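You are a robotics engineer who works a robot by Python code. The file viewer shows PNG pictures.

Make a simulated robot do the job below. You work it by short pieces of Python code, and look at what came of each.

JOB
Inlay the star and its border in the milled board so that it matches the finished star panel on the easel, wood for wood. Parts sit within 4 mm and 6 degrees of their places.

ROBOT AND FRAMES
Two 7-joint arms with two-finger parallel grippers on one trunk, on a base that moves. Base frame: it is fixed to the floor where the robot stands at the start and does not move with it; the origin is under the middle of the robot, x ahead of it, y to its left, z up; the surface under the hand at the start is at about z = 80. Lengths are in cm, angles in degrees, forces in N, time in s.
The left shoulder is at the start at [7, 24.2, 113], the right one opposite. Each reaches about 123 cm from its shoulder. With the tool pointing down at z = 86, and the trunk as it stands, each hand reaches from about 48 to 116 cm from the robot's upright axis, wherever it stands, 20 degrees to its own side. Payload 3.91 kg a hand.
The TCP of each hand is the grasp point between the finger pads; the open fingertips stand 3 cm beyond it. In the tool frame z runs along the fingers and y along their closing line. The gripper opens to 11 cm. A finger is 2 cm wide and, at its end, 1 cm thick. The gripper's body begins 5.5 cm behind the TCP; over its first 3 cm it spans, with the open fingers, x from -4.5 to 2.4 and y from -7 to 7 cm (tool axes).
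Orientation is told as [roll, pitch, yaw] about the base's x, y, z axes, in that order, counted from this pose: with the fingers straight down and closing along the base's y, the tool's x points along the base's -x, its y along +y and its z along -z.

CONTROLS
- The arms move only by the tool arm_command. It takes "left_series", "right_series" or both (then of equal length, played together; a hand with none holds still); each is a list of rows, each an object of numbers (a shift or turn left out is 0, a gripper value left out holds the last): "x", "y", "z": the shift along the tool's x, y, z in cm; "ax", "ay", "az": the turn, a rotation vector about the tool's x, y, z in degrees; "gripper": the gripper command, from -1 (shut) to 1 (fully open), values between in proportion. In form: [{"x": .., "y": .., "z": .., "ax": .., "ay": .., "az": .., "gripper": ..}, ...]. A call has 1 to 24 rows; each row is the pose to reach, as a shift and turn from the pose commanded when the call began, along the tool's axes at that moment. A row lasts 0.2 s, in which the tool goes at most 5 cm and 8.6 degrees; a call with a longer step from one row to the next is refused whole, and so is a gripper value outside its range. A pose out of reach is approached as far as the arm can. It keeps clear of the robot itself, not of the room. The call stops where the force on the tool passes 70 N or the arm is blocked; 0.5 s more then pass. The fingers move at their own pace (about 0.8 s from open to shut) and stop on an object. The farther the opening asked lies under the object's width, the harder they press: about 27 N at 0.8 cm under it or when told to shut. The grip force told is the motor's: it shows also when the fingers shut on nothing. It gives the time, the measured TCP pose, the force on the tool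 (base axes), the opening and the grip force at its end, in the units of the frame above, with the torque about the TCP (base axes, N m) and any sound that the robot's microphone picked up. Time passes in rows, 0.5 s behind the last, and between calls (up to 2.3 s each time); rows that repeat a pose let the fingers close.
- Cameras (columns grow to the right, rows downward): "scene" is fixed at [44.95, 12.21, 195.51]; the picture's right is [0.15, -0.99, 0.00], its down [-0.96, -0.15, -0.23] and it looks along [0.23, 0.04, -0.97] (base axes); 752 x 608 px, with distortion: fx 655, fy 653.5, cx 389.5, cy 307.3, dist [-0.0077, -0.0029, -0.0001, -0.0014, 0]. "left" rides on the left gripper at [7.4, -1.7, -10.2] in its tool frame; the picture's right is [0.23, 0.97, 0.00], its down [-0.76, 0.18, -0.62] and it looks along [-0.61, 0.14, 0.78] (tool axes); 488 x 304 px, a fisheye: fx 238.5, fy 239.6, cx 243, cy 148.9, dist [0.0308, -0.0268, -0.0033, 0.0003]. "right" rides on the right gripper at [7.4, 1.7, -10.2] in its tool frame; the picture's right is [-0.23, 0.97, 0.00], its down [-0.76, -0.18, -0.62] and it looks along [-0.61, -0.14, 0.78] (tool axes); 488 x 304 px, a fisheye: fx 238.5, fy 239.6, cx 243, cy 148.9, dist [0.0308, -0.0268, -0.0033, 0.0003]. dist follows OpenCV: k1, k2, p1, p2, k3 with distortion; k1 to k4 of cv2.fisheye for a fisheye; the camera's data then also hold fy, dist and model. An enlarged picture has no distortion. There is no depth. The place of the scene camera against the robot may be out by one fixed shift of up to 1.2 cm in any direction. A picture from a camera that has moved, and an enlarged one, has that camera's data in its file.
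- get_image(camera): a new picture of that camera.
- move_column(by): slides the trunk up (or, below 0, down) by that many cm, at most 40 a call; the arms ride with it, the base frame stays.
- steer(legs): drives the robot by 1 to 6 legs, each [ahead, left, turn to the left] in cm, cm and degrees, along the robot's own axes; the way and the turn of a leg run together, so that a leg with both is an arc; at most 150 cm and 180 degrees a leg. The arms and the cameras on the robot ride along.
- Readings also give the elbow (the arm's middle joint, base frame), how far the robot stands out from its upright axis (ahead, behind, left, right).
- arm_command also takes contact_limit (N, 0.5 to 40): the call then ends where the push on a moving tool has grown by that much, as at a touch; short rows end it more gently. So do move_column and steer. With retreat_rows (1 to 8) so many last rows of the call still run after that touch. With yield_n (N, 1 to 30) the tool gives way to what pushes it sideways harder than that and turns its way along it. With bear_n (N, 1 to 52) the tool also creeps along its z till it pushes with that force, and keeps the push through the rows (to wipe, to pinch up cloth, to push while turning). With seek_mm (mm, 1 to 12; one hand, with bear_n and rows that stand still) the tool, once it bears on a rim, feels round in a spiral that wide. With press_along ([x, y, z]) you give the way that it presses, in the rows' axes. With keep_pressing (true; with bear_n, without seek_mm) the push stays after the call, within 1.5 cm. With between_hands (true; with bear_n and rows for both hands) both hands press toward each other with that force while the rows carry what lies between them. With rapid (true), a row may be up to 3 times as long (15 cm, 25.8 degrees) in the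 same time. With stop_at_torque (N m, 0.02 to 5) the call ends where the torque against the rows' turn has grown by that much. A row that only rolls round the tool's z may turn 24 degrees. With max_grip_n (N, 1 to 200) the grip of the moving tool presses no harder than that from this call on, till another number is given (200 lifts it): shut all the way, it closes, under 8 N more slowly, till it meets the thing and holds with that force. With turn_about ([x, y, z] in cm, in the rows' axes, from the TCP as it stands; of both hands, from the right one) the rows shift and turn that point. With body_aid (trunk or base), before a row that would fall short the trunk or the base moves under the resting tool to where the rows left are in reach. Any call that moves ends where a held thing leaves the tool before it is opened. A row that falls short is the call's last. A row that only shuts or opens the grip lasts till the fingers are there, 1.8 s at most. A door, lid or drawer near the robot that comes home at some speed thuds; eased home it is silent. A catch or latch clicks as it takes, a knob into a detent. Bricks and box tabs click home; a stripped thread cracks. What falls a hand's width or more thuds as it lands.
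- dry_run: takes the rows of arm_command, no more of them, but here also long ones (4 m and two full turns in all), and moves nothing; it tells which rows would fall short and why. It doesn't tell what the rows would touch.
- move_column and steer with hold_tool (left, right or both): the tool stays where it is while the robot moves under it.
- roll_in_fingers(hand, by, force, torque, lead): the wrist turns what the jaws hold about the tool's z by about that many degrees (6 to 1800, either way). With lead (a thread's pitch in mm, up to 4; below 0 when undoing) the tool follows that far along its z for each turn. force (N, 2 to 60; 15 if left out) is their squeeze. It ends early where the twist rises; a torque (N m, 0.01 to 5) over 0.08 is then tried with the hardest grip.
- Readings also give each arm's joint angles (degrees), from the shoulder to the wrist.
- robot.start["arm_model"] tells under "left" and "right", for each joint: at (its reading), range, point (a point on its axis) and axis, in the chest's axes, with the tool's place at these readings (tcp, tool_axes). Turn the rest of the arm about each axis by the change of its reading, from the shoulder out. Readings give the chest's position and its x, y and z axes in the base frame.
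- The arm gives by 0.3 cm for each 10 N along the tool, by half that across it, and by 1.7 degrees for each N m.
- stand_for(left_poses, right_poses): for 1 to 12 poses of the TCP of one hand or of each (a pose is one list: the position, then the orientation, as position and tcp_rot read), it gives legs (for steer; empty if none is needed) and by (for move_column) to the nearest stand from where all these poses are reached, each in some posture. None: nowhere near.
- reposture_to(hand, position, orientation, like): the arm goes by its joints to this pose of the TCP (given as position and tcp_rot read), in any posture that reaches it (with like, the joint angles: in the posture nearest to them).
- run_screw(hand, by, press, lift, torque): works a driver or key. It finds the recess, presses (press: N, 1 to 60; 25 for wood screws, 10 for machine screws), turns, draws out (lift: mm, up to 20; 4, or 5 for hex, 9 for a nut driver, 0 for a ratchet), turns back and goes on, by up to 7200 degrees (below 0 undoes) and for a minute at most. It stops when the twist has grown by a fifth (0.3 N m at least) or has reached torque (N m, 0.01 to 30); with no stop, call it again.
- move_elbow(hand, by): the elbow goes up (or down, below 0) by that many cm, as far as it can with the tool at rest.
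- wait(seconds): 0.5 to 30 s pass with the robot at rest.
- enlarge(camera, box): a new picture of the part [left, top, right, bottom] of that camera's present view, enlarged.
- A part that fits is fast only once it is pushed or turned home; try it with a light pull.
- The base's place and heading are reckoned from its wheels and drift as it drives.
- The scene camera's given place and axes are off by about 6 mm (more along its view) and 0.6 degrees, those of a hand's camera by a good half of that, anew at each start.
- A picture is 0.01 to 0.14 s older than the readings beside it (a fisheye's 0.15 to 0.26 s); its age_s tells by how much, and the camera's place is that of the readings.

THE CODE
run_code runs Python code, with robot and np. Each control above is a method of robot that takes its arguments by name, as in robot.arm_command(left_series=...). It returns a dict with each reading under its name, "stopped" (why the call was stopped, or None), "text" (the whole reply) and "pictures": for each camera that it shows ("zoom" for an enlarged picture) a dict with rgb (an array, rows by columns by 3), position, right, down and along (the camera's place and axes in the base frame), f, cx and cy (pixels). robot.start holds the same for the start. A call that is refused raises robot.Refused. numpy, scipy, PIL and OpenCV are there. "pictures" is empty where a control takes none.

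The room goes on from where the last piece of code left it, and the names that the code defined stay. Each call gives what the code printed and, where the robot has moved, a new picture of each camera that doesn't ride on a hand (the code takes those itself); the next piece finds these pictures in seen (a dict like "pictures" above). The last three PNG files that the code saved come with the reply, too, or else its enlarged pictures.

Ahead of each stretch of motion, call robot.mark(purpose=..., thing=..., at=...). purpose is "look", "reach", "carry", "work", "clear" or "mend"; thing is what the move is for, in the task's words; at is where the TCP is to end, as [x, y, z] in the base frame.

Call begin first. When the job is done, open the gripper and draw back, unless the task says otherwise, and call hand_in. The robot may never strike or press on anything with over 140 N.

Request:
begin()

```text
The code runs in /workdir/runs/start0.
clock: 0.0
left_position: [69.17, 31.7, 105.45]
left_tcp_rot: [-0.1, 0.1, -0.1]
left_contact_force: [0.2, 0.0, 0.0]
left_torque: [0.0, -0.01, 0.01]
left_gripper_width: 10.99
left_gripper_force: 0.1
left_joint angles: [69.9, 54.7, -50.4, 114.5, 88.3, -115.3, 55.2]
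left_elbow: [39.41, 66.96, 103.5]
right_position: [76.56, -28.16, 105.74]
right_tcp_rot: [-0.1, 0.0, 0.0]
right_contact_force: [-0.8, 1.0, -0.5]
right_torque: [0.03, -0.01, -0.03]
right_gripper_width: 10.98
right_gripper_force: 0.1
right_joint angles: [74.0, 47.2, -54.3, 104.5, -95.7, 115.3, -127.6]
right_elbow: [44.81, -61.94, 104.31]
trunk travel left (down, up): [-57.5, 36.5]
robot x, y, heading: [-0.04, -0.15, -0.0]
stands out: [83.2, 27.0, 76.6, 71.7]
chest position: [1.03, -0.02, 112.99]
chest axes: [[1.0, 0.0, -0.0095], [0.0, 1.0, -0.0004], [0.0095, 0.0004, 1.0]]
at 0 s; pictures: scene
```

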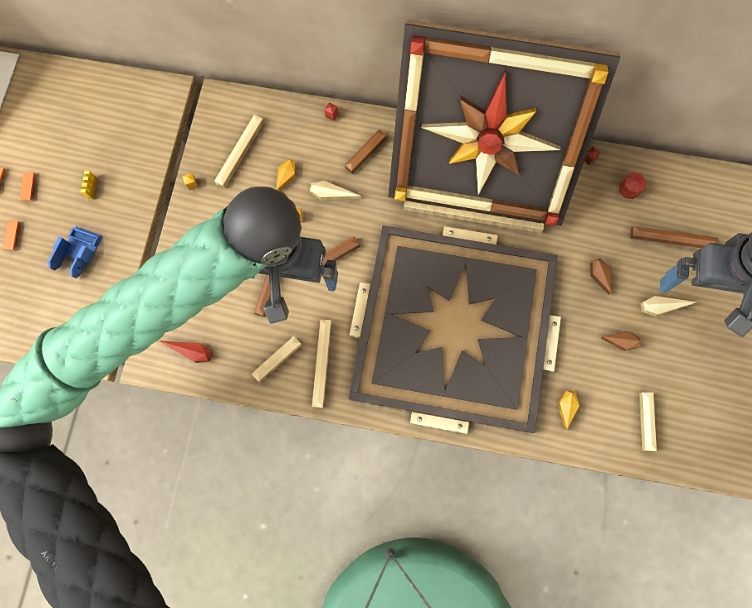

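```python
import numpy as np, cv2
from PIL import Image
print(robot.start.keys())
print({k:(v if k!='pictures' else None) for k,v in robot.start.items() if k not in('text',)})
for k,v in robot.start['pictures'].items():
    print(k,{a:b for a,b in v.items() if a!='rgb'})
r=robot.enlarge(camera='scene',box=[380,10,630,240])
z=r['pictures']['zoom'];print({a:b for a,b in z.items() if a!='rgb'},z['rgb'].shape)
Image.fromarray(z['rgb']).save('a.png')
r=robot.enlarge(camera='scene',box=[330,210,580,450])
z=r['pictures']['zoom']
Image.fromarray(z['rgb']).save('b.png')
L=robot.get_image(camera='left')['pictures']['left'];R=robot.get_image(camera='right')['pictures']['right']
print({a:b for a,b in L.items() if a!='rgb'})
Image.fromarray(np.vstack([cv2.resize(x['rgb'],None,fx=2,fy=2) for x in (L,R)])).save('c.png')
```

```text
dict_keys(['stopped', 'text', 'clock', 'left_position', 'left_tcp_rot', 'left_contact_force', 'left_torque', 'left_gripper_width', 'left_gripper_force', 'left_joint angles', 'left_elbow', 'right_position', 'right_tcp_rot', 'right_contact_force', 'right_torque', 'right_gripper_width', 'right_gripper_force', 'right_joint angles', 'right_elbow', 'trunk travel left (down, up)', 'robot x, y, heading', 'stands out', 'chest position', 'chest axes', 'pictures', 'arm_model'])
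{'stopped': None, 'clock': 0.0, 'left_position': [69.17, 31.7, 105.45], 'left_tcp_rot': [-0.1, 0.1, -0.1], 'left_contact_force': [0.2, 0.0, 0.0], 'left_torque': [0.0, -0.01, 0.01], 'left_gripper_width': 10.99, 'left_gripper_force': 0.1, 'left_joint angles': [69.9, 54.7, -50.4, 114.5, 88.3, -115.3, 55.2], 'left_elbow': [39.41, 66.96, 103.5], 'right_position': [76.56, -28.16, 105.74], 'right_tcp_rot': [-0.1, 0.0, 0.0], 'right_contact_force': [-0.8, 1.0, -0.5], 'right_torque': [0.03, -0.01, -0.03], 'right_gripper_width': 10.98, 'right_gripper_force': 0.1, 'right_joint angles': [74.0, 47.2, -54.3, 104.5, -95.7, 115.3, -127.6], 'right_elbow': [44.81, -61.94, 104.31], 'trunk travel left (down, up)': [-57.5, 36.5], 'robot x, y, heading': [-0.04, -0.15, -0.0], 'stands out': [83.2, 27.0, 76.6, 71.7], 'chest position': [1.03, -0.02, 112.99], 'chest axes': [[1.0, 0.0, -0.0095], [0.0, 1.0, -0.0004], [0.0095, 0.0004, 1.0]], 'pictures': None, 'arm_model': {'left': {'at': [69.95, 54.73, -50.36, 114.48, 88.26, -115.26, 55.22], 'range': [[-66.0, 170.0], [-23.0, 147.0], [-147.0, 147.0], [2.0, 144.0], [-164.0, 164.0], [-115.0, 115.0], [-172.0, 172.0]], 'point': [[5.93, 15.54, 0.14], [5.93, 24.21, 0.14], [14.76, 37.45, -2.98], [38.36, 66.71, -8.82], [49.54, 56.92, -1.91], [66.78, 31.69, 12.89], [66.87, 31.69, 7.39]], 'axis': [[0.0, -1.0, -0.0004], [0.334, -0.0004, 0.9426], [-0.5443, -0.8165, 0.1925], [0.2338, -0.3681, -0.8999], [-0.5077, 0.7432, -0.4359], [-0.8217, -0.5697, -0.0142], [-0.0175, 0.0003, 0.9998]], 'slides': [False, False, False, False, False, False, False], 'tcp': [67.11, 31.68, -6.11], 'tool_axes': [[-0.9998, 0.0009, -0.0175], [0.0009, 1.0, -0.0002], [0.0175, -0.0003, -0.9998]]}, 'right': {'at': [73.96, 47.24, -54.26, 104.48, -95.7, 115.26, -127.56], 'range': [[-66.0, 170.0],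 [-23.0, 147.0], [-147.0, 147.0], [2.0, 144.0], [-164.0, 164.0], [-115.0, 115.0], [-172.0, 172.0]], 'point': [[5.93, -15.63, 0.13], [5.93, -24.29, 0.12], [16.54, -36.2, -2.83], [44.02, -61.95, -8.2], [55.74, -52.62, -1.51], [74.18, -28.28, 13.31], [74.28, -28.28, 7.81]], 'axis': [[0.0, -1.0, -0.0004], [-0.2672, 0.0004, -0.9637], [0.6543, -0.7341, -0.1817], [-0.1964, -0.3969, 0.8966], [0.5435, 0.717, 0.4365], [-0.7926, 0.6095, -0.0145], [0.0181, -0.0002, -0.9998]], 'slides': [False, False, False, False, False, False, False], 'tcp': [74.53, -28.28, -5.69], 'tool_axes': [[-0.9998, -0.0001, -0.0181], [-0.0001, 1.0, -0.0002], [0.0181, -0.0002, -0.9998]]}}}
scene {'position': array([ 44.95,  12.21, 195.51]), 'right': array([ 0.1548, -0.988 ,  0.    ]), 'down': array([-0.9612, -0.1506, -0.2313]), 'along': array([ 0.2285,  0.0358, -0.9729]), 'f': 655.0, 'cx': 389.5, 'cy': 307.3, 'fy': 653.5, 'dist': array([-0.0077, -0.0029, -0.0001, -0.0014,  0.    ]), 'model': 'radial', 'age_s': 0.042}
right {'position': array([ 69.07, -26.49, 115.9 ]), 'right': array([ 0.2281,  0.9737, -0.0017]), 'down': array([ 0.7624, -0.1775,  0.6222]), 'along': array([ 0.6056, -0.1433, -0.7828]), 'f': 238.5, 'cx': 243.0, 'cy': 148.9, 'fy': 239.6, 'dist': array([ 0.0308, -0.0268, -0.0033,  0.0003]), 'model': 'fisheye', 'age_s': 0.214}
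left {'position': array([ 61.65,  30.02, 115.56]), 'right': array([-2.270e-01,  9.739e-01, -3.000e-04]), 'down': array([0.7629, 0.178 , 0.6216]), 'along': array([ 0.6054,  0.1409, -0.7834]), 'f': 238.5, 'cx': 243.0, 'cy': 148.9, 'fy': 239.6, 'dist': array([ 0.0308, -0.0268, -0.0033,  0.0003]), 'model': 'fisheye', 'age_s': 0.22}
{'position': array([ 44.95,  12.21, 195.51]), 'right': array([ 0.1548, -0.988 ,  0.    ]), 'down': array([-0.9612, -0.1506, -0.2313]), 'along': array([ 0.2285,  0.0358, -0.9729]), 'f': 1711.4, 'cx': 72.4, 'cy': 781.5, 'age_s': 0.042} (605, 752, 3)
{'position': array([ 61.65,  30.02, 115.56]), 'right': array([-2.270e-01,  9.739e-01, -3.000e-04]), 'down': array([0.7629, 0.178 , 0.6216]), 'along': array([ 0.6054,  0.1409, -0.7834]), 'f': 238.5, 'cx': 243.0, 'cy': 148.9, 'fy': 239.6, 'dist': array([ 0.0308, -0.0268, -0.0033,  0.0003]), 'model': 'fisheye', 'age_s': 0.22}
at 0 s; pictures: a.png, b.png, c.png
```

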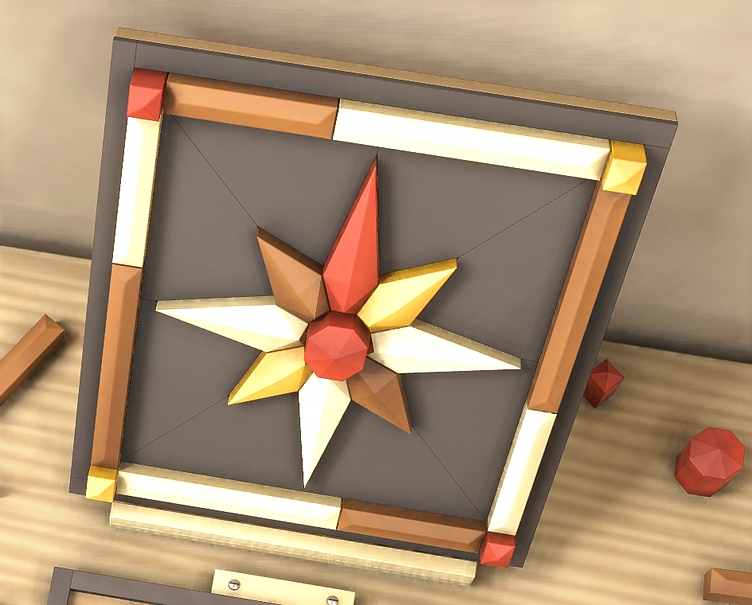

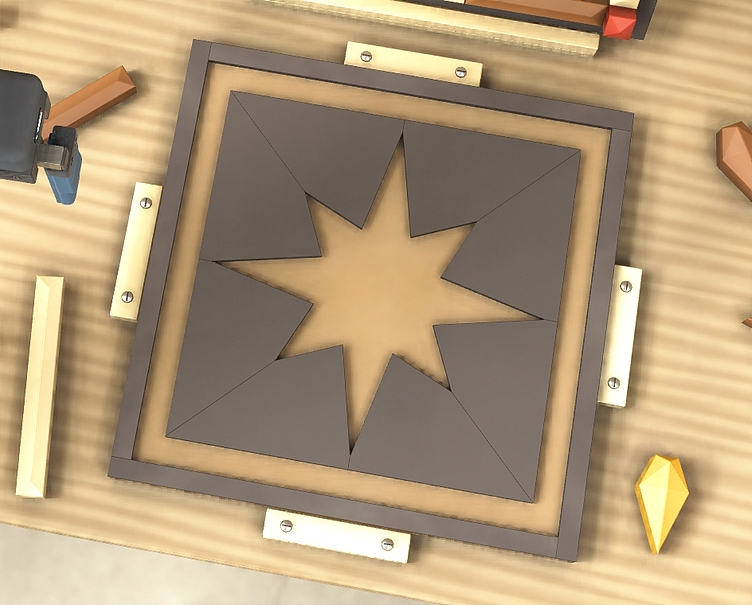

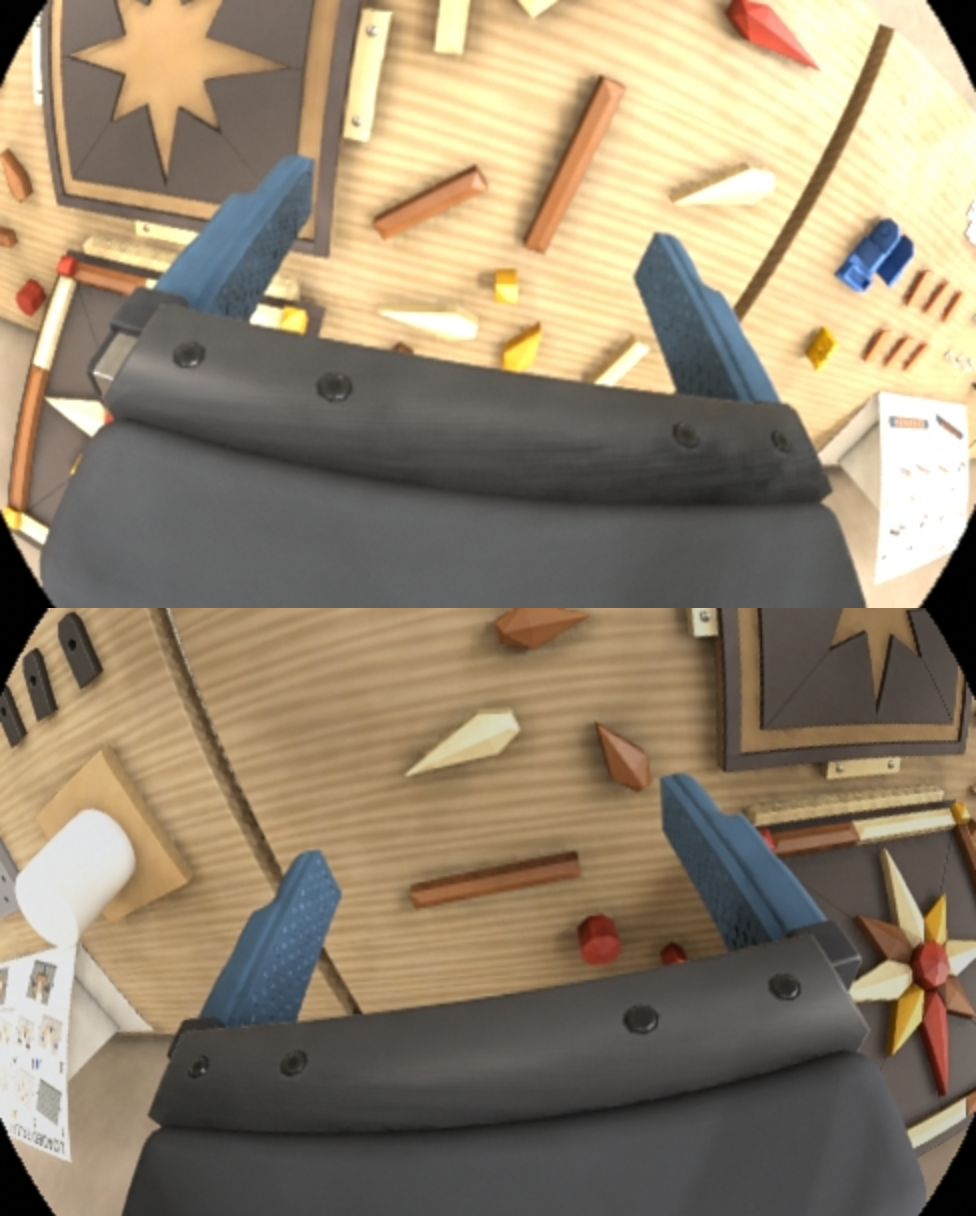

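```python
lib='''
import numpy as np, cv2
from PIL import Image
from scipy.spatial.transform import Rotation as Rot
def camR(c): return np.array([c['right'],c['down'],c['along']],float)
def proj(c,P):
    P=np.asarray(P,float); sh=P.shape[:-1]; P=P.reshape(-1,3)
    q=(P-np.array(c['position']))@camR(c).T
    m=c.get('model'); fx=c['f']; fy=c.get('fy',fx)
    if m=='fisheye':
        r=np.hypot(q[:,0],q[:,1]); th=np.arctan2(r,q[:,2]); k=c['dist']
        td=th*(1+k[0]*th**2+k[1]*th**4+k[2]*th**6+k[3]*th**8)
        s=td/np.maximum(r,1e-9); x=q[:,0]*s; y=q[:,1]*s
    else:
        x=q[:,0]/q[:,2]; y=q[:,1]/q[:,2]
        if m=='radial':
            k1,k2,p1,p2,k3=c['dist']; r2=x*x+y*y; s=1+k1*r2+k2*r2**2+k3*r2**3
            x,y=x*s+2*p1*x*y+p2*(r2+2*x*x), y*s+p1*(r2+2*y*y)+2*p2*x*y
    return np.stack([fx*x+c['cx'],fy*y+c['cy']],-1).reshape(sh+(2,))
def ray(c,uv):
    uv=np.asarray(uv,float); sh=uv.shape[:-1]; uv=uv.reshape(-1,2)
    m=c.get('model'); fx=c['f']; fy=c.get('fy',fx)
    x=(uv[:,0]-c['cx'])/fx; y=(uv[:,1]-c['cy'])/fy
    if m=='fisheye':
        td=np.hypot(x,y); th=td.copy(); k=c['dist']
        for i in range(30): th=td/(1+k[0]*th**2+k[1]*th**4+k[2]*th**6+k[3]*th**8)
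        s=np.sin(th)/np.maximum(td,1e-9); d=np.stack([x*s,y*s,np.cos(th)],-1)
    else:
        if m=='radial':
            k1,k2,p1,p2,k3=c['dist']; x0,y0=x.copy(),y.copy()
            for i in range(20):
                r2=x*x+y*y; s=1+k1*r2+k2*r2**2+k3*r2**3
                x,y=(x0-2*p1*x*y-p2*(r2+2*x*x))/s,(y0-p1*(r2+2*y*y)-2*p2*x*y)/s
        d=np.stack([x,y,np.ones_like(x)],-1)
    d=d@np.linalg.inv(camR(c)).T; d/=np.linalg.norm(d,axis=-1,keepdims=True)
    return d.reshape(sh+(3,))
def unproj(c,uv,z):
    d=ray(c,uv); p=np.array(c['position']); t=(z-p[2])/d[...,2]
    return p+d*t[...,None]
def ortho(c,x0,x1,y0,y1,z,s=20):
    # picture: up=+x, left=+y ; pixel (u,v) -> x=x1-v/s, y=y1-u/s
    W=int((y1-y0)*s);H=int((x1-x0)*s)
    u,v=np.meshgrid(np.arange(W),np.arange(H))
    P=np.stack([x1-v/s,y1-u/s,np.full(u.shape,z,float)],-1)
    uv=proj(c,P).astype(np.float32)
    return cv2.remap(c['rgb'],uv[...,0],uv[...,1],cv2.INTER_CUBIC)
def save(im,n): Image.fromarray(im).save(n)
'''
open('lib.py','w').write(lib); exec(lib)
S0=robot.start['pictures']['scene']; L0=L; R0=R
def zoom(box,cam='scene'): return robot.enlarge(camera=cam,box=[int(b) for b in box])['pictures']['zoom']
Z={}
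Z['ul']=zoom([170,90,400,275]);Z['ll']=zoom([150,230,380,415]);Z['r']=zoom([540,130,752,470])
for k in Z: save(Z[k]['rgb'],k+'.png'); print(Z[k]['rgb'].shape,Z[k]['f'])
```

```text
(605, 752, 3) 2137.1
(605, 752, 3) 2138.0
(605, 752, 3) 1158.0
at 0 s; pictures: ul.png, ll.png, r.png
```

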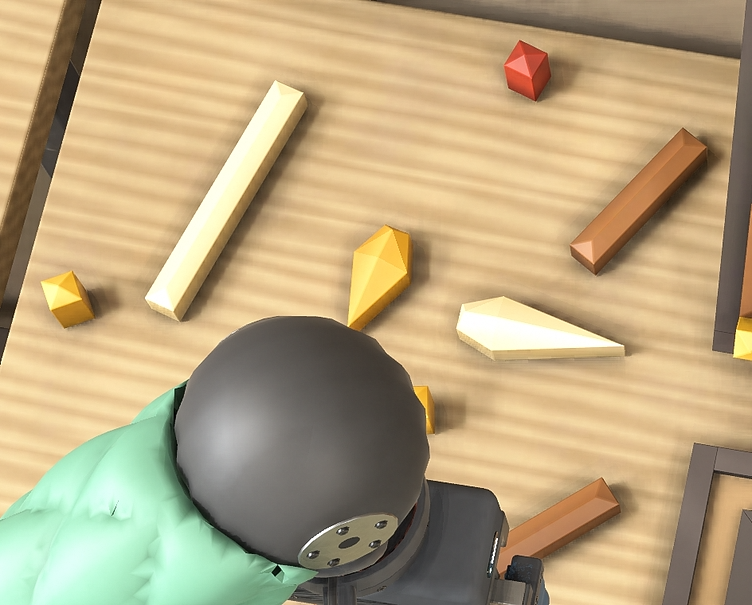

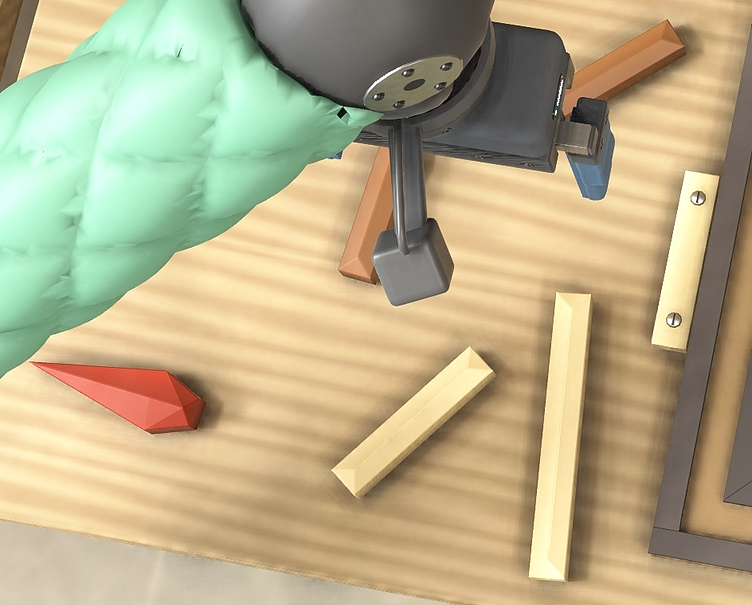

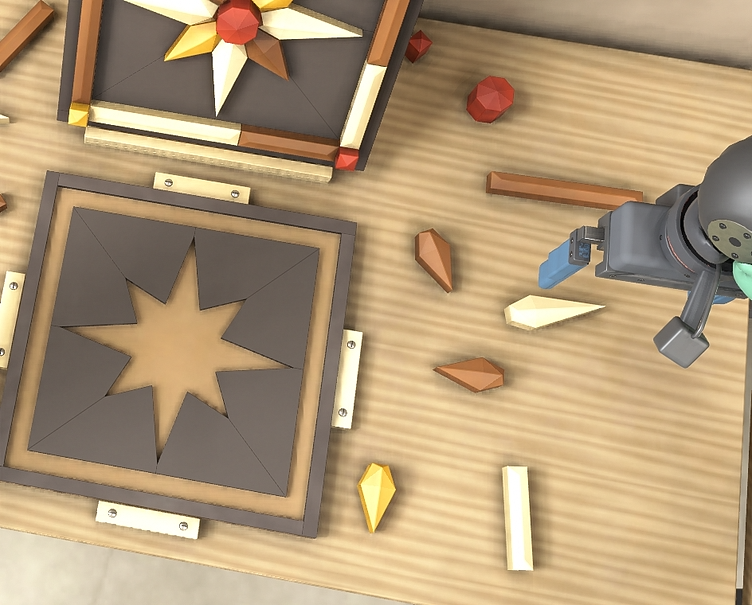

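```python
Z['m']=zoom([410,60,570,205]); Z['m2']=zoom([385,20,500,130]);Z['m3']=zoom([490,130,620,245])
for k in ('m','m2','m3'): save(Z[k]['rgb'],k+'.png'); print(Z[k]['rgb'].shape,Z[k]['f'])
```

```text
(605, 752, 3) 2717.0
(605, 752, 3) 3577.8
(605, 752, 3) 3428.8
at 0 s; pictures: m.png, m2.png, m3.png
```

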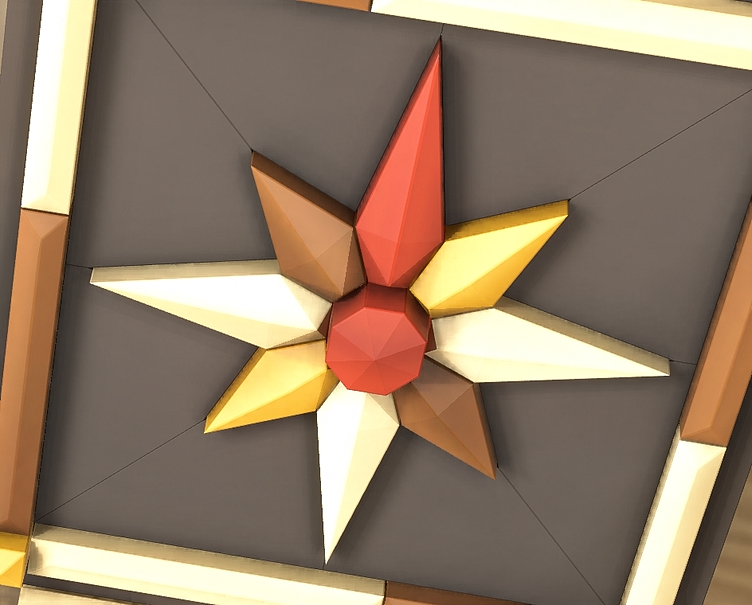

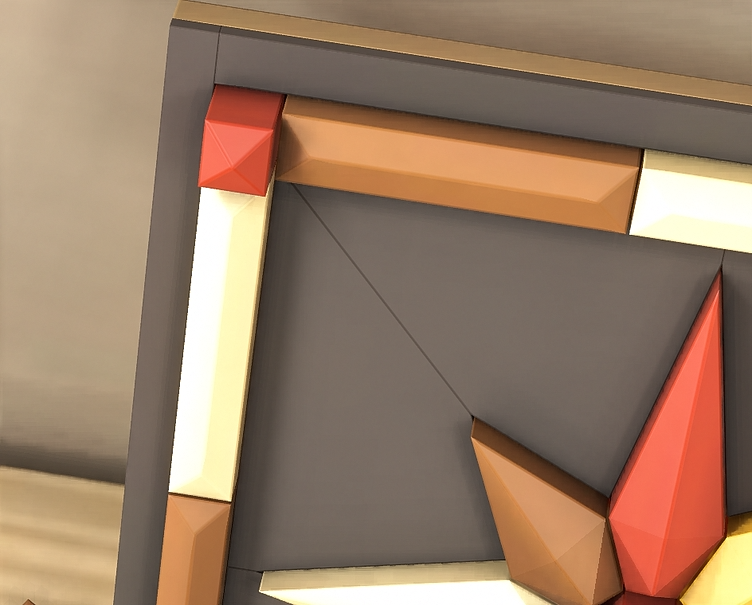

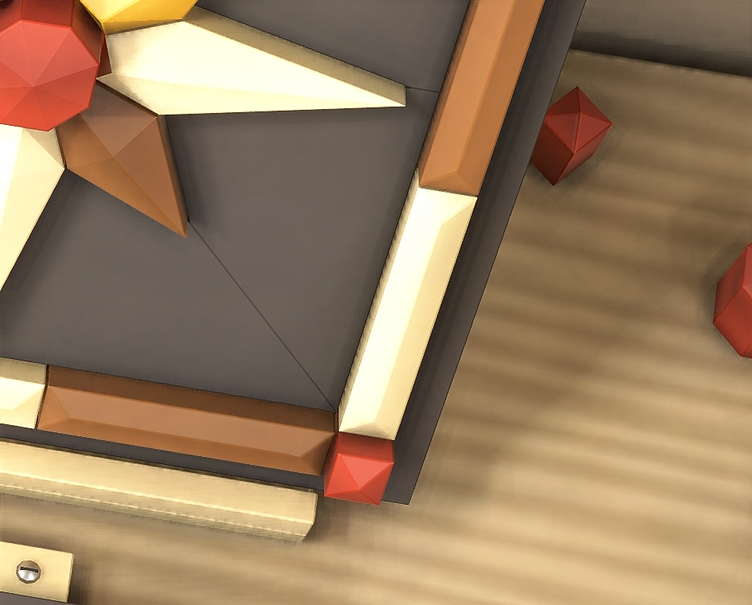

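```python
Z['b1']=zoom([365,215,490,316]); Z['b2']=zoom([445,225,570,326]);Z['b3']=zoom([340,320,465,421]);Z['b4']=zoom([435,340,560,441]);Z['bc']=zoom([385,255,535,400])
for k in ('b1','b2','bc'): save(Z[k]['rgb'],k+'.png'); print(Z[k]['rgb'].shape,Z[k]['f'])
```

```text
(605, 752, 3) 3915.1
(605, 752, 3) 3911.9
(605, 752, 3) 2726.2
at 0 s; pictures: b1.png, b2.png, bc.png
```

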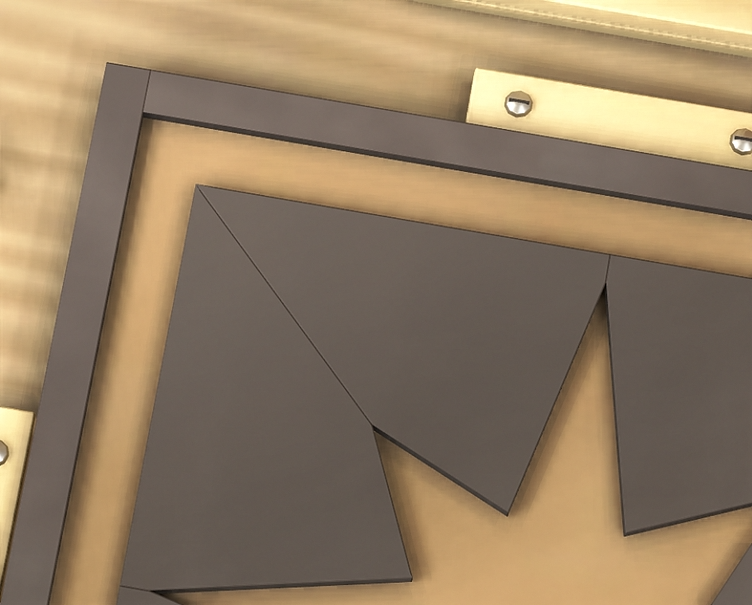

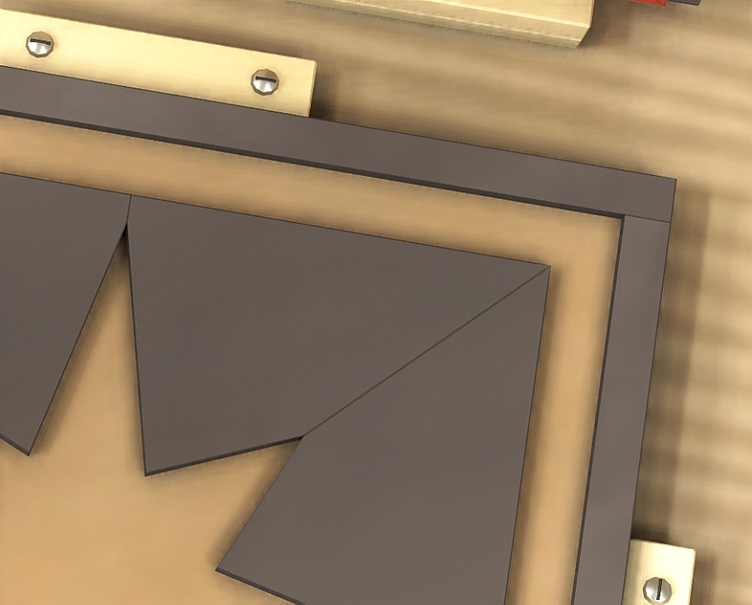

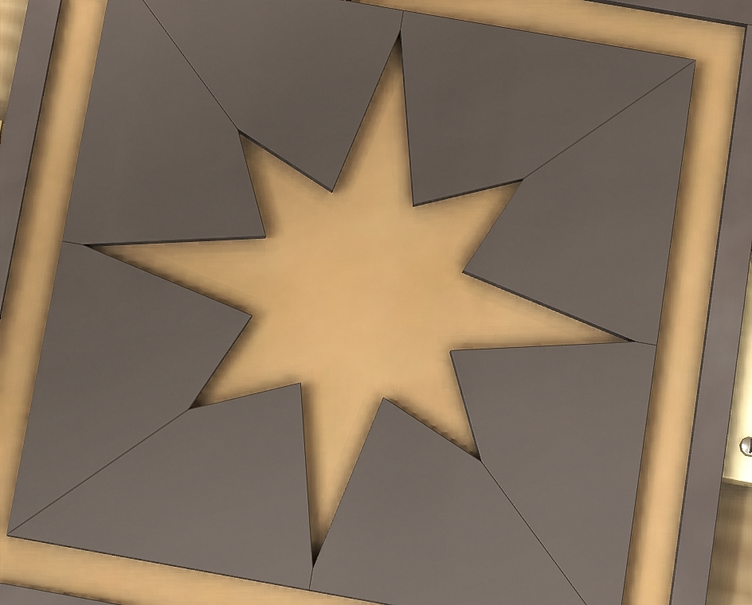

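```python
Z['Lb']=zoom([10,0,210,140],'left'); Z['Lp']=zoom([170,20,330,190],'left'); Z['Rp']=zoom([190,0,350,190],'right')
for k in ('Lb','Lp','Rp'): save(Z[k]['rgb'],k+'.png'); print(Z[k]['rgb'].shape,{a:b for a,b in Z[k].items() if a!='rgb'})
```

```text
(488, 488, 3) {'position': array([ 61.65,  30.02, 115.56]), 'right': array([-2.270e-01,  9.739e-01, -3.000e-04]), 'down': array([0.7629, 0.178 , 0.6216]), 'along': array([ 0.6054,  0.1409, -0.7834]), 'f': 231.6, 'cx': 496.4, 'cy': 496.4, 'age_s': 0.22}
(488, 488, 3) {'position': array([ 61.65,  30.02, 115.56]), 'right': array([-2.270e-01,  9.739e-01, -3.000e-04]), 'down': array([0.7629, 0.178 , 0.6216]), 'along': array([ 0.6054,  0.1409, -0.7834]), 'f': 607.6, 'cx': 221.5, 'cy': 378.1, 'age_s': 0.22}
(488, 488, 3) {'position': array([ 69.07, -26.49, 115.9 ]), 'right': array([ 0.2281,  0.9737, -0.0017]), 'down': array([ 0.7624, -0.1775,  0.6222]), 'along': array([ 0.6056, -0.1433, -0.7828]), 'f': 510.6, 'cx': 167.8, 'cy': 393.4, 'age_s': 0.214}
at 0 s; pictures: Lb.png, Lp.png, Rp.png
```

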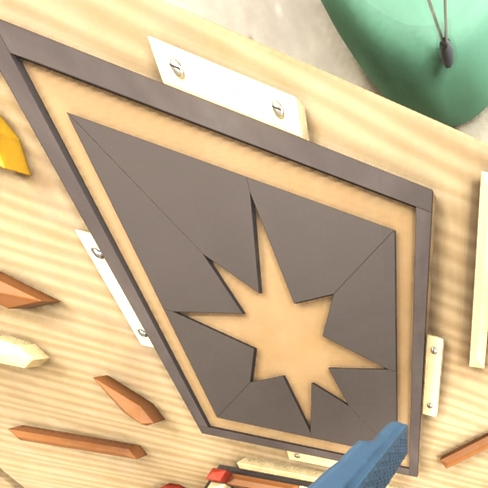

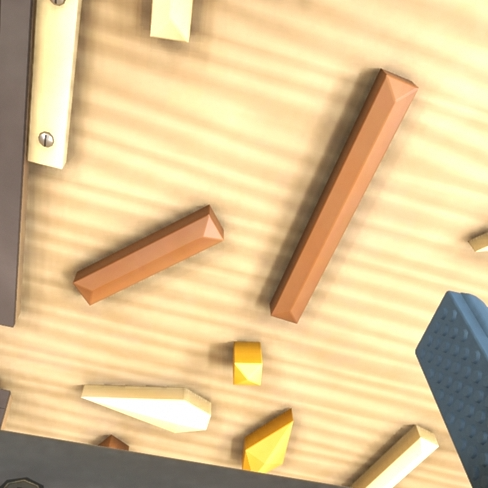

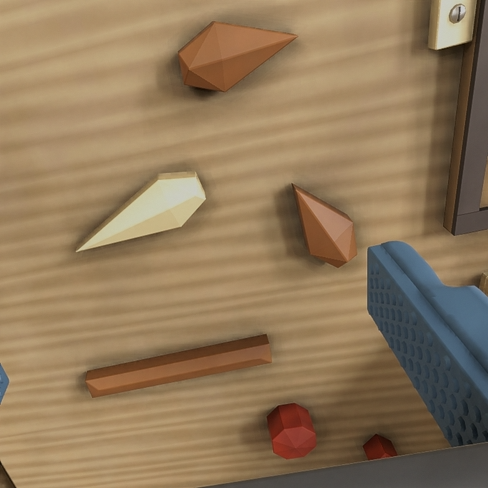

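```python
def tri(obs):
    A=np.zeros((3,3));b=np.zeros(3)
    for c,uv in obs:
        d=ray(c,uv);M=np.eye(3)-np.outer(d,d);A+=M;b+=M@np.array(c['position'])
    P=np.linalg.solve(A,b)
    return P,[float(np.linalg.norm(np.cross(P-c['position'],ray(c,uv)))) for c,uv in obs]
print(tri([(Z['b1'],(197,184)),(Z['Lb'],(395,441))]))
print(tri([(Z['bc'],(8,536)),(Z['Lb'],(395,231))]))
print(tri([(Z['bc'],(694,60)),(Z['Lb'],(219,417))]))
print(tri([(Z['b2'],(676,179)),(Z['Rp'],(455,235))]))
for n,uv in dict(N=(400,33),E=(634,341),S=(314,567),W=(86,245),NE=(523,180),SE=(481,461),SW=(190,408),NW=(239,129),a=(332,191),b=(414,205),c=(463,271),d=(451,351),e=(384,398),f=(301,383),g=(251,316),h=(265,236),c1=(694,60),c3=(8,536)).items():
    print(n,unproj(Z['bc'],uv,81.5).round(2))
o=ortho(S0,40,110,-45,65,80.8,s=9); 
for x in range(40,111,10): cv2.putText(o,str(x),(2,int((110-x)*9)),0,0.4,(0,0,255)); cv2.line(o,(0,int((110-x)*9)),(10,int((110-x)*9)),(0,0,255))
for y in range(-40,66,10): cv2.putText(o,str(y),(int((65-y)*9),20),0,0.4,(0,0,255)); cv2.line(o,(int((65-y)*9),0),(int((65-y)*9),10),(0,0,255))
save(o,'a.png')
```

```text
(array([84.39120678, 16.54157186, 76.43159514]), [0.813482496588877, 0.8134824965888889])
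(array([57.76863386, 17.67902543, 78.48155866]), [0.3775708559471009, 0.37757085594709805])
(array([83.65238057, -9.14654167, 79.65977777]), [0.17612710871054896, 0.17612710871057963])
(array([ 85.07681713, -11.74551218,  84.55040994]), [0.04347676405647002, 0.04347676405649669])
N [82.1   3.97 81.5 ]
E [70.06 -7.62 81.5 ]
S [58.45  4.53 81.5 ]
W [70.59 16.05 81.5 ]
NE [76.35 -2.12 81.5 ]
SE [63.95 -1.81 81.5 ]
SW [64.29 10.62 81.5 ]
NW [76.71 10.3  81.5 ]
a [74.59  5.95 81.5 ]
b [74.52  2.38 81.5 ]
c [ 7.196e+01 -6.000e-02  8.150e+01]
d [6.843e+01 2.000e-02 8.150e+01]
e [65.98  2.57 81.5 ]
f [66.08  6.13 81.5 ]
g [68.61  8.63 81.5 ]
h [72.17  8.53 81.5 ]
c1 [82.86 -8.85 81.5 ]
c3 [57.75 17.35 81.5 ]
at 0 s; pictures: a.png
```

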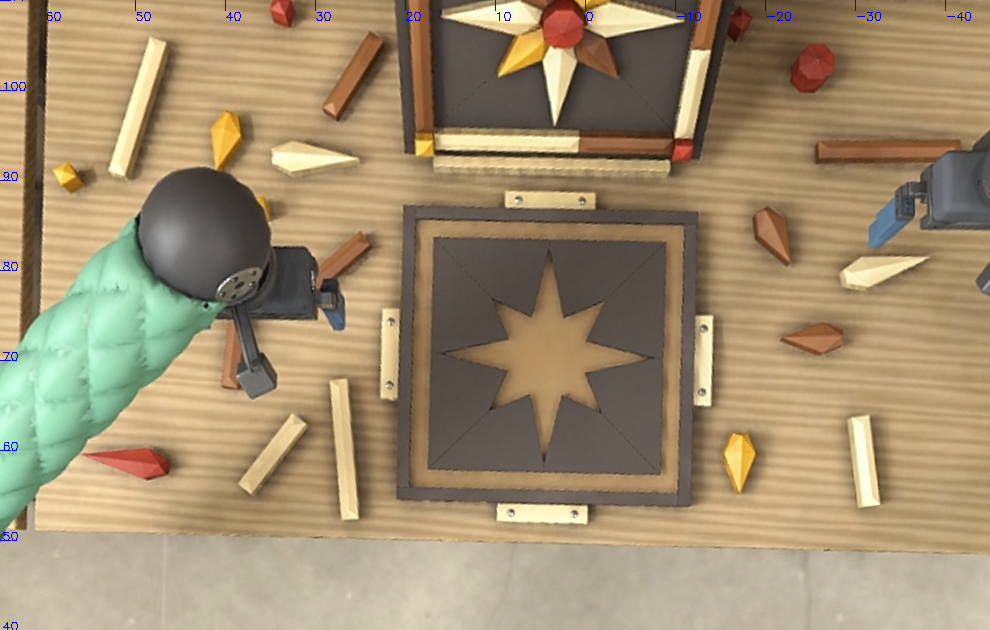

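```python
lib2='''
from scipy.optimize import least_squares
from scipy.ndimage import map_coordinates, gaussian_filter
R0M=np.diag([-1.,1.,-1.])
def rpy2R(r): return Rot.from_euler('xyz',r,degrees=True).as_matrix()@R0M
def R2rpy(R): return Rot.from_matrix(R@R0M.T).as_euler('xyz',degrees=True)
def rot2(a):
    a=np.radians(a); return np.array([[np.cos(a),-np.sin(a)],[np.sin(a),np.cos(a)]])
def corr(c,p):
    # correction in the camera's own axes: shift (cm), turn (deg)
    R=camR(c); u,_,vt=np.linalg.svd(R); R=u@vt
    d=dict(c); d['position']=np.array(c['position'])+R.T@p[:3]
    R2=Rot.from_rotvec(np.radians(p[3:6])).as_matrix().T@R
    d['right'],d['down'],d['along']=R2
    return d
def star_poly(B):
    pts=[]
    for k in range(8):
        a=45*k; Rr=B['R1'] if k%2==0 else B['R2']
        pts.append(rot2(a)@[Rr,0])
        an=a+(B['an'] if k%2==0 else 45-B['an'])
        pts.append(rot2(an)@[B['rn'],0])
    return np.array(pts)
def sq(h): return np.array([[h,-h],[h,h],[-h,h],[-h,-h]],float)
def b2w(B,p): return np.asarray(p,float)@rot2(B['yaw']).T+[B['x'],B['y']]
def board_edges(B):
    # list of (p,q) with the pocket on the left of p->q (seen from above)
    E=[]
    s=star_poly(B)
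    for i in range(16): E.append((s[i],s[(i+1)%16]))
    o=sq(B['b']); n=sq(B['a'])
    for i in range(4): E.append((o[i],o[(i+1)%4]))
    for i in range(4): E.append((n[(i+1)%4],n[i]))
    return np.array([b2w(B,np.array(e)) for e in E])
def edge3(B,E,c):
    p=E[:,0];q=E[:,1];t=q-p;n=np.stack([-t[:,1],t[:,0]],-1)
    vis=((np.array(c['position'])[:2]-p)*n).sum(-1)>0
    z=np.where(vis,B['z']-B['d'],B['z'])
    return np.concatenate([E,np.repeat(z[:,None,None],2,1)],-1),n/np.linalg.norm(n,axis=1,keepdims=True)
def samp(im,uv): return np.stack([map_coordinates(im[...,k],[uv[...,1],uv[...,0]],order=1,mode='nearest') for k in range(im.shape[2])],-1)
def measure_board(c,B,w=6,step=0.35,mask=None,skip=()):
    im=c['rgb'].astype(np.float32); H,W=im.shape[:2]
    E3,n=edge3(B,board_edges(B),c); out=[]
    offs=np.arange(-w-4,w+4.01,0.5)
    for i,e in enumerate(E3):
        if i in skip: continue
        Ln=np.linalg.norm(e[1]-e[0]); m0=0.45; m1=0.45
        if i<16:
            mt=1.6 if (i%4 in(0,3)) else 0.9
            if i%2==0: m0=mt; m1=0.3
            else: m1=mt; m0=0.3
        ts=np.arange(m0,Ln-m1,step)/Ln
        P=e[0]+ts[:,None]*(e[1]-e[0])
        ok=((P-c['position'])@np.array(c['along']))>1
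        uv=proj(c,P); tg=proj(c,P+(e[1]-e[0])/Ln*0.05)-uv; tg/=np.linalg.norm(tg,axis=1,keepdims=True)
        nn=np.stack([-tg[:,1],tg[:,0]],-1); sg=np.sign(((proj(c,P+np.r_[n[i],0]*0.05)-uv)*nn).sum(-1)); nn*=sg[:,None]
        ok&=(uv[:,0]>w+5)&(uv[:,0]<W-w-6)&(uv[:,1]>w+5)&(uv[:,1]<H-w-6)
        if not ok.any(): continue
        uv=uv[ok];nn=nn[ok];tg=tg[ok]
        pr=sum(samp(im,uv[:,None]+offs[None,:,None]*nn[:,None]+k*tg[:,None]) for k in(-1.5,0,1.5))/3
        f=pr[...,0]-pr[...,2]*0.8
        g=f[:,2:]-f[:,:-2]
        for j in range(len(uv)):
            k=np.argmax(g[j,7:-7])+7
            a=pr[j,k+1-7];b=pr[j,k+1+7]
            if g[j,k]<6: continue
            if not (a[0]-a[2]<0.30*a[0]+4 and a[0]>a[2]-6 and a[0]<175): continue
            if not (b[0]-b[2]>0.25*b[0] and 0.62<b[1]/max(b[0],1)<0.9): continue
            ks=np.arange(k-3,k+4); ww=np.clip(g[j,ks]-0.3*g[j,k],0,None)
            o=(offs[ks+1]*ww).sum()/ww.sum()
            out.append((i,*(uv[j]+o*nn[j])))
    return np.array(out).reshape(-1,3)
def line_res(c,E3,m):
    # distance (px of this picture) from measured points to the projected edges
    i=m[:,0].astype(int); d=ray(c,m[:,1:3]); p=np.array(c['position'])
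    N=np.cross(E3[i,0]-p,E3[i,1]-p); N/=np.linalg.norm(N,axis=1,keepdims=True)
    return (N*d).sum(-1)
def draw(c,segs,pts=None,k=2,col=(0,255,0)):
    im=cv2.resize(c['rgb'],None,fx=k,fy=k,interpolation=cv2.INTER_CUBIC).copy()
    for e in segs:
        P=e[0]+np.linspace(0,1,12)[:,None]*(e[1]-e[0])
        if (((P-c['position'])@np.array(c['along']))<0.5).any(): continue
        uv=(proj(c,P)+0.5)*k-0.5
        if np.abs(uv).max()>2e4: continue
        cv2.polylines(im,[np.round(uv*16).astype(np.int32)],False,col,1,cv2.LINE_AA,4)
    if pts is not None:
        for p in pts: cv2.circle(im,tuple(np.round(((p[-2:]+0.5)*k-0.5)).astype(int).tolist()),1,(0,0,255),-1)
    return im
'''
open('lib2.py','w').write(lib2); exec(lib2)
B=dict(x=70.3,y=4.25,yaw=-1.3,z=81.5,d=0.5,a=12.85,b=14.8,R1=11.85,R2=8.8,rn=4.62,an=22.5)
sv=[Z[k] for k in('b1','b2','b3','b4','bc')]
def fitB(views,B,keys,w):
    ms=[measure_board(c,B,w) for c in views]
    def f(x):
        b=dict(B); b.update(zip(keys,x)); E=board_edges(b)
        return np.concatenate([line_res(c,edge3(b,E,c)[0],m)*c['f'] for c,m in zip(views,ms)])
    s=least_squares(f,[B[k] for k in keys],loss='soft_l1',f_scale=0.5)
    b=dict(B); b.update(zip(keys,s.x)); print({k:round(float(v),3) for k,v in b.items()},len(s.fun),np.median(abs(s.fun)))
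    return b,ms
for w in (12,6,4): B,ms=fitB(sv,B,['x','y','yaw','d','a','b','R1','R2','rn','an'],w)
save(draw(sv[4],edge3(B,board_edges(B),sv[4])[0],ms[4],k=1),'a.png')
Z['Rb']=zoom([340,0,488,100],'right'); Z['Lb2']=zoom([20,0,130,110],'left'); Z['Lb3']=zoom([80,0,190,130],'left')
save(np.hstack([draw(Z[k],edge3(B,board_edges(B),Z[k])[0],k=1) for k in('Lb','Rb')]),'b.png')
```

```text
{'x': 70.342, 'y': 4.262, 'yaw': -1.399, 'z': 81.5, 'd': 0.448, 'a': 12.862, 'b': 14.848, 'R1': 11.889, 'R2': 8.808, 'rn': 4.606, 'an': 22.5} 1413 0.2926851803252977
{'x': 70.341, 'y': 4.262, 'yaw': -1.398, 'z': 81.5, 'd': 0.446, 'a': 12.862, 'b': 14.848, 'R1': 11.881, 'R2': 8.808, 'rn': 4.605, 'an': 22.509} 1473 0.2982045709760834
{'x': 70.341, 'y': 4.262, 'yaw': -1.398, 'z': 81.5, 'd': 0.444, 'a': 12.862, 'b': 14.848, 'R1': 11.88, 'R2': 8.808, 'rn': 4.605, 'an': 22.511} 1489 0.2974391910679307
at 0 s; pictures: a.png, b.png
```

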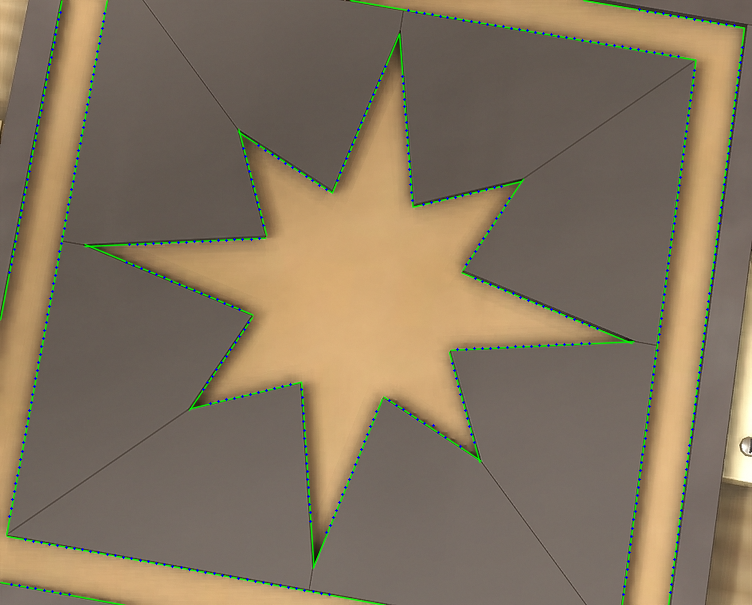

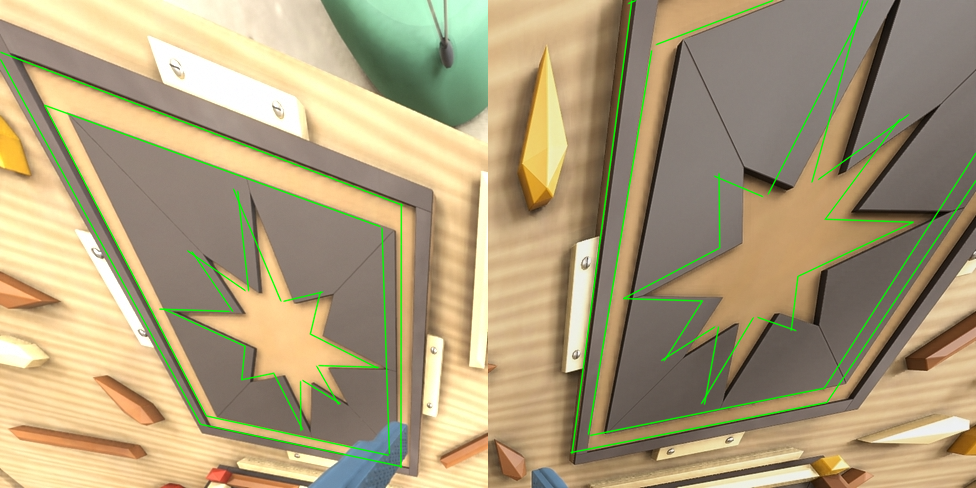

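```python
CAL=dict(scene=np.zeros(6),left=np.zeros(6),right=np.zeros(6))
BK=['x','y','yaw','z','d','a','b','R1','R2','rn']
B['an']=22.5
pts=[('left',Z['Lb'],(1,1),(395,441)),('left',Z['Lb'],(-1,1),(395,231)),('left',Z['Lb'],(1,-1),(219,417)),('left',Z['Lb'],(-1,-1),(69,114)),
('right',Z['Rb'],(-1,-1),(194,41)),('right',Z['Rb'],(1,-1),(118,430)),('right',Z['Rb'],(1,1),(357,386))]
views=[('scene',c) for c in sv]
def unpack(x):
    b=dict(B); b.update(zip(BK,x[:len(BK)])); n=len(BK)
    return b,dict(scene=x[n:n+6],left=x[n+6:n+12],right=x[n+12:n+18])
PRI=np.r_[[.5,.5,.8,.4,.4,.4],[.2,.2,.25,.25,.25,.25]*2]
def joint(views,ms,pts=()):
    def f(x):
        b,cal=unpack(x);E=board_edges(b);r=[]
        for (n,c),m in zip(views,ms):
            cc=corr(c,cal[n]); r.append(line_res(cc,edge3(b,E,cc)[0],m)*c['f']/2.0)
        for n,c,s,uv in pts:
            r.append(proj(corr(c,cal[n]),np.r_[b2w(b,np.array(s)*b['a']),b['z']])-uv)
        r=np.concatenate(r); r=np.sign(r)*np.sqrt(2*0.09*(np.sqrt(1+r*r/0.09)-1)) if not pts else r
        return np.r_[r,x[len(BK):]/PRI]
    x0=np.r_[[B[k] for k in BK],CAL['scene'],CAL['left'],CAL['right']]
    s=least_squares(f,x0); b,cal=unpack(s.x)
    sd=np.sqrt(np.diag(np.linalg.inv(s.jac.T@s.jac)))
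    print({k:round(float(v),3) for k,v in b.items()},np.median(abs(s.fun)));print({k:v.round(2) for k,v in cal.items()});print(sd.round(2))
    return b,cal
B,CAL=joint(views,ms,pts)
views=views+[('left',Z[k]) for k in('Lb','Lb2','Lb3')]+[('right',Z['Rb'])]
for w in (5,3):
    ms=[measure_board(corr(c,CAL[n]),B,w) for n,c in views]; print([len(m) for m in ms])
    B,CAL=joint(views,ms)
ims=[]
for (n,c),m in list(zip(views,ms))[-4:]:
    cc=corr(c,CAL[n]); ims.append(draw(cc,edge3(B,board_edges(B),cc)[0],m,k=1))
save(np.vstack([np.hstack(ims[:2]),np.hstack(ims[2:])]),'a.png')
```

```text
{'x': 70.363, 'y': 5.73, 'yaw': -1.24, 'z': 80.632, 'd': 0.474, 'a': 12.822, 'b': 14.808, 'R1': 11.863, 'R2': 8.786, 'rn': 4.596, 'an': 22.5} 0.04317917199930874
{'scene': array([-0.07,  0.47,  1.09,  0.24, -0.66, -0.06]), 'left': array([ 0.08,  0.27, -0.36, -0.63,  0.48,  0.47]), 'right': array([-0.09, -0.14,  0.35,  0.14, -0.5 , -0.43])}
[0.19 0.17 0.18 0.31 0.04 0.07 0.08 0.08 0.06 0.03 0.24 0.22 0.44 0.06
 0.09 0.18 0.18 0.17 0.2  0.19 0.19 0.2  0.19 0.17 0.21 0.22 0.17 0.19]
[265, 223, 230, 216, 544, 759, 745, 162, 598]
{'x': 70.407, 'y': 5.771, 'yaw': -1.1, 'z': 81.642, 'd': 0.488, 'a': 12.806, 'b': 14.791, 'R1': 11.848, 'R2': 8.781, 'rn': 4.591, 'an': 22.5} 0.03462835243083692
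{'scene': array([-0.04,  0.22,  0.26,  0.24, -0.69, -0.2 ]), 'left': array([ 0.01,  0.16, -0.  ,  0.04,  0.15, -0.13]), 'right': array([-0.05, -0.11,  0.02,  0.09, -0.22,  0.05])}
[0.18 0.15 0.17 0.27 0.03 0.06 0.07 0.07 0.05 0.02 0.22 0.21 0.39 0.06
 0.09 0.16 0.18 0.16 0.19 0.13 0.14 0.15 0.19 0.16 0.2  0.19 0.16 0.16]
[265, 222, 230, 215, 555, 755, 737, 294, 593]
{'x': 70.391, 'y': 5.762, 'yaw': -1.099, 'z': 81.682, 'd': 0.484, 'a': 12.801, 'b': 14.785, 'R1': 11.843, 'R2': 8.777, 'rn': 4.589, 'an': 22.5} 0.0348544648842018
{'scene': array([-0.04,  0.23,  0.26,  0.24, -0.68, -0.2 ]), 'left': array([ 0.01,  0.16,  0.02,  0.1 ,  0.12, -0.16]), 'right': array([-0.06, -0.1 , -0.  ,  0.1 , -0.21,  0.05])}
[0.18 0.15 0.16 0.27 0.03 0.06 0.07 0.07 0.05 0.02 0.22 0.2  0.39 0.06
 0.09 0.16 0.18 0.16 0.19 0.11 0.14 0.14 0.19 0.16 0.2  0.19 0.16 0.16]
at 0 s; pictures: a.png
```

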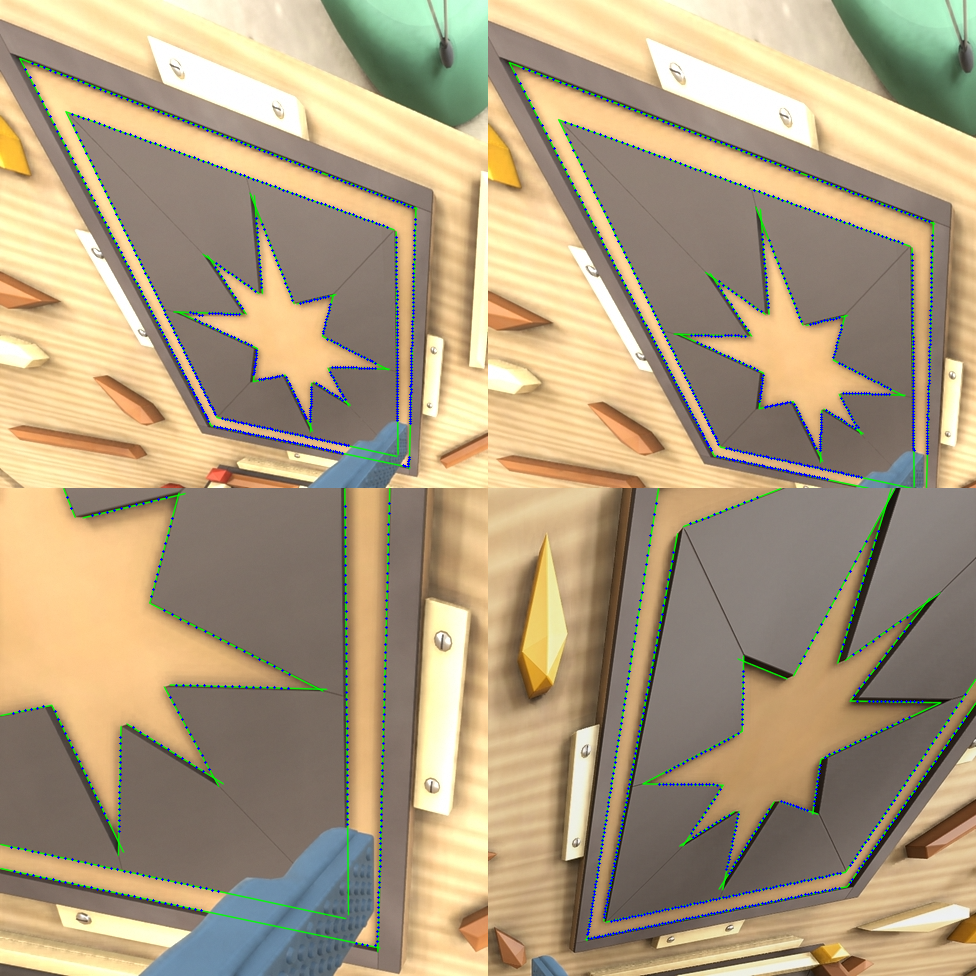

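```python
def zat(P,half,cam='scene',c0=None):
    if c0 is None: c0=S0 if cam=='scene' else robot.get_image(camera=cam)['pictures'][cam]
    u,v=proj(corr(c0,CAL[cam]),P); H,W=c0['rgb'].shape[:2]
    hx=half*(752/605 if cam=='scene' else 1); hy=half
    u=np.clip(u,hx,W-hx); v=np.clip(v,hy,H-hy)
    return zoom([round(u-hx),round(v-hy),round(u+hx),round(v+hy)],cam)
PZ={}
PZ['s_ray']=zat([78,-26,81],50); PZ['r_ray1']=zat([79.5,-31.5,81],35,'right'); PZ['r_ray2']=zat([83.5,-19.5,81],25,'right');PZ['r_ray3']=zat([72,-24,81],30,'right');PZ['r_c']=zat([102,-21,81],30,'right')
PZ['s_c']=zat([103,-21,81],45)
save(cv2.resize(PZ['s_ray']['rgb'],None,fx=1.5,fy=1.5,interpolation=cv2.INTER_CUBIC),'a.png')
save(np.vstack([np.hstack([PZ[k]['rgb'] for k in kk]) for kk in(('r_ray1','r_ray2'),('r_ray3','r_c'))]),'b.png')
save(PZ['s_c']['rgb'],'c.png')
```

```text
at 0 s; pictures: a.png, b.png, c.png
```

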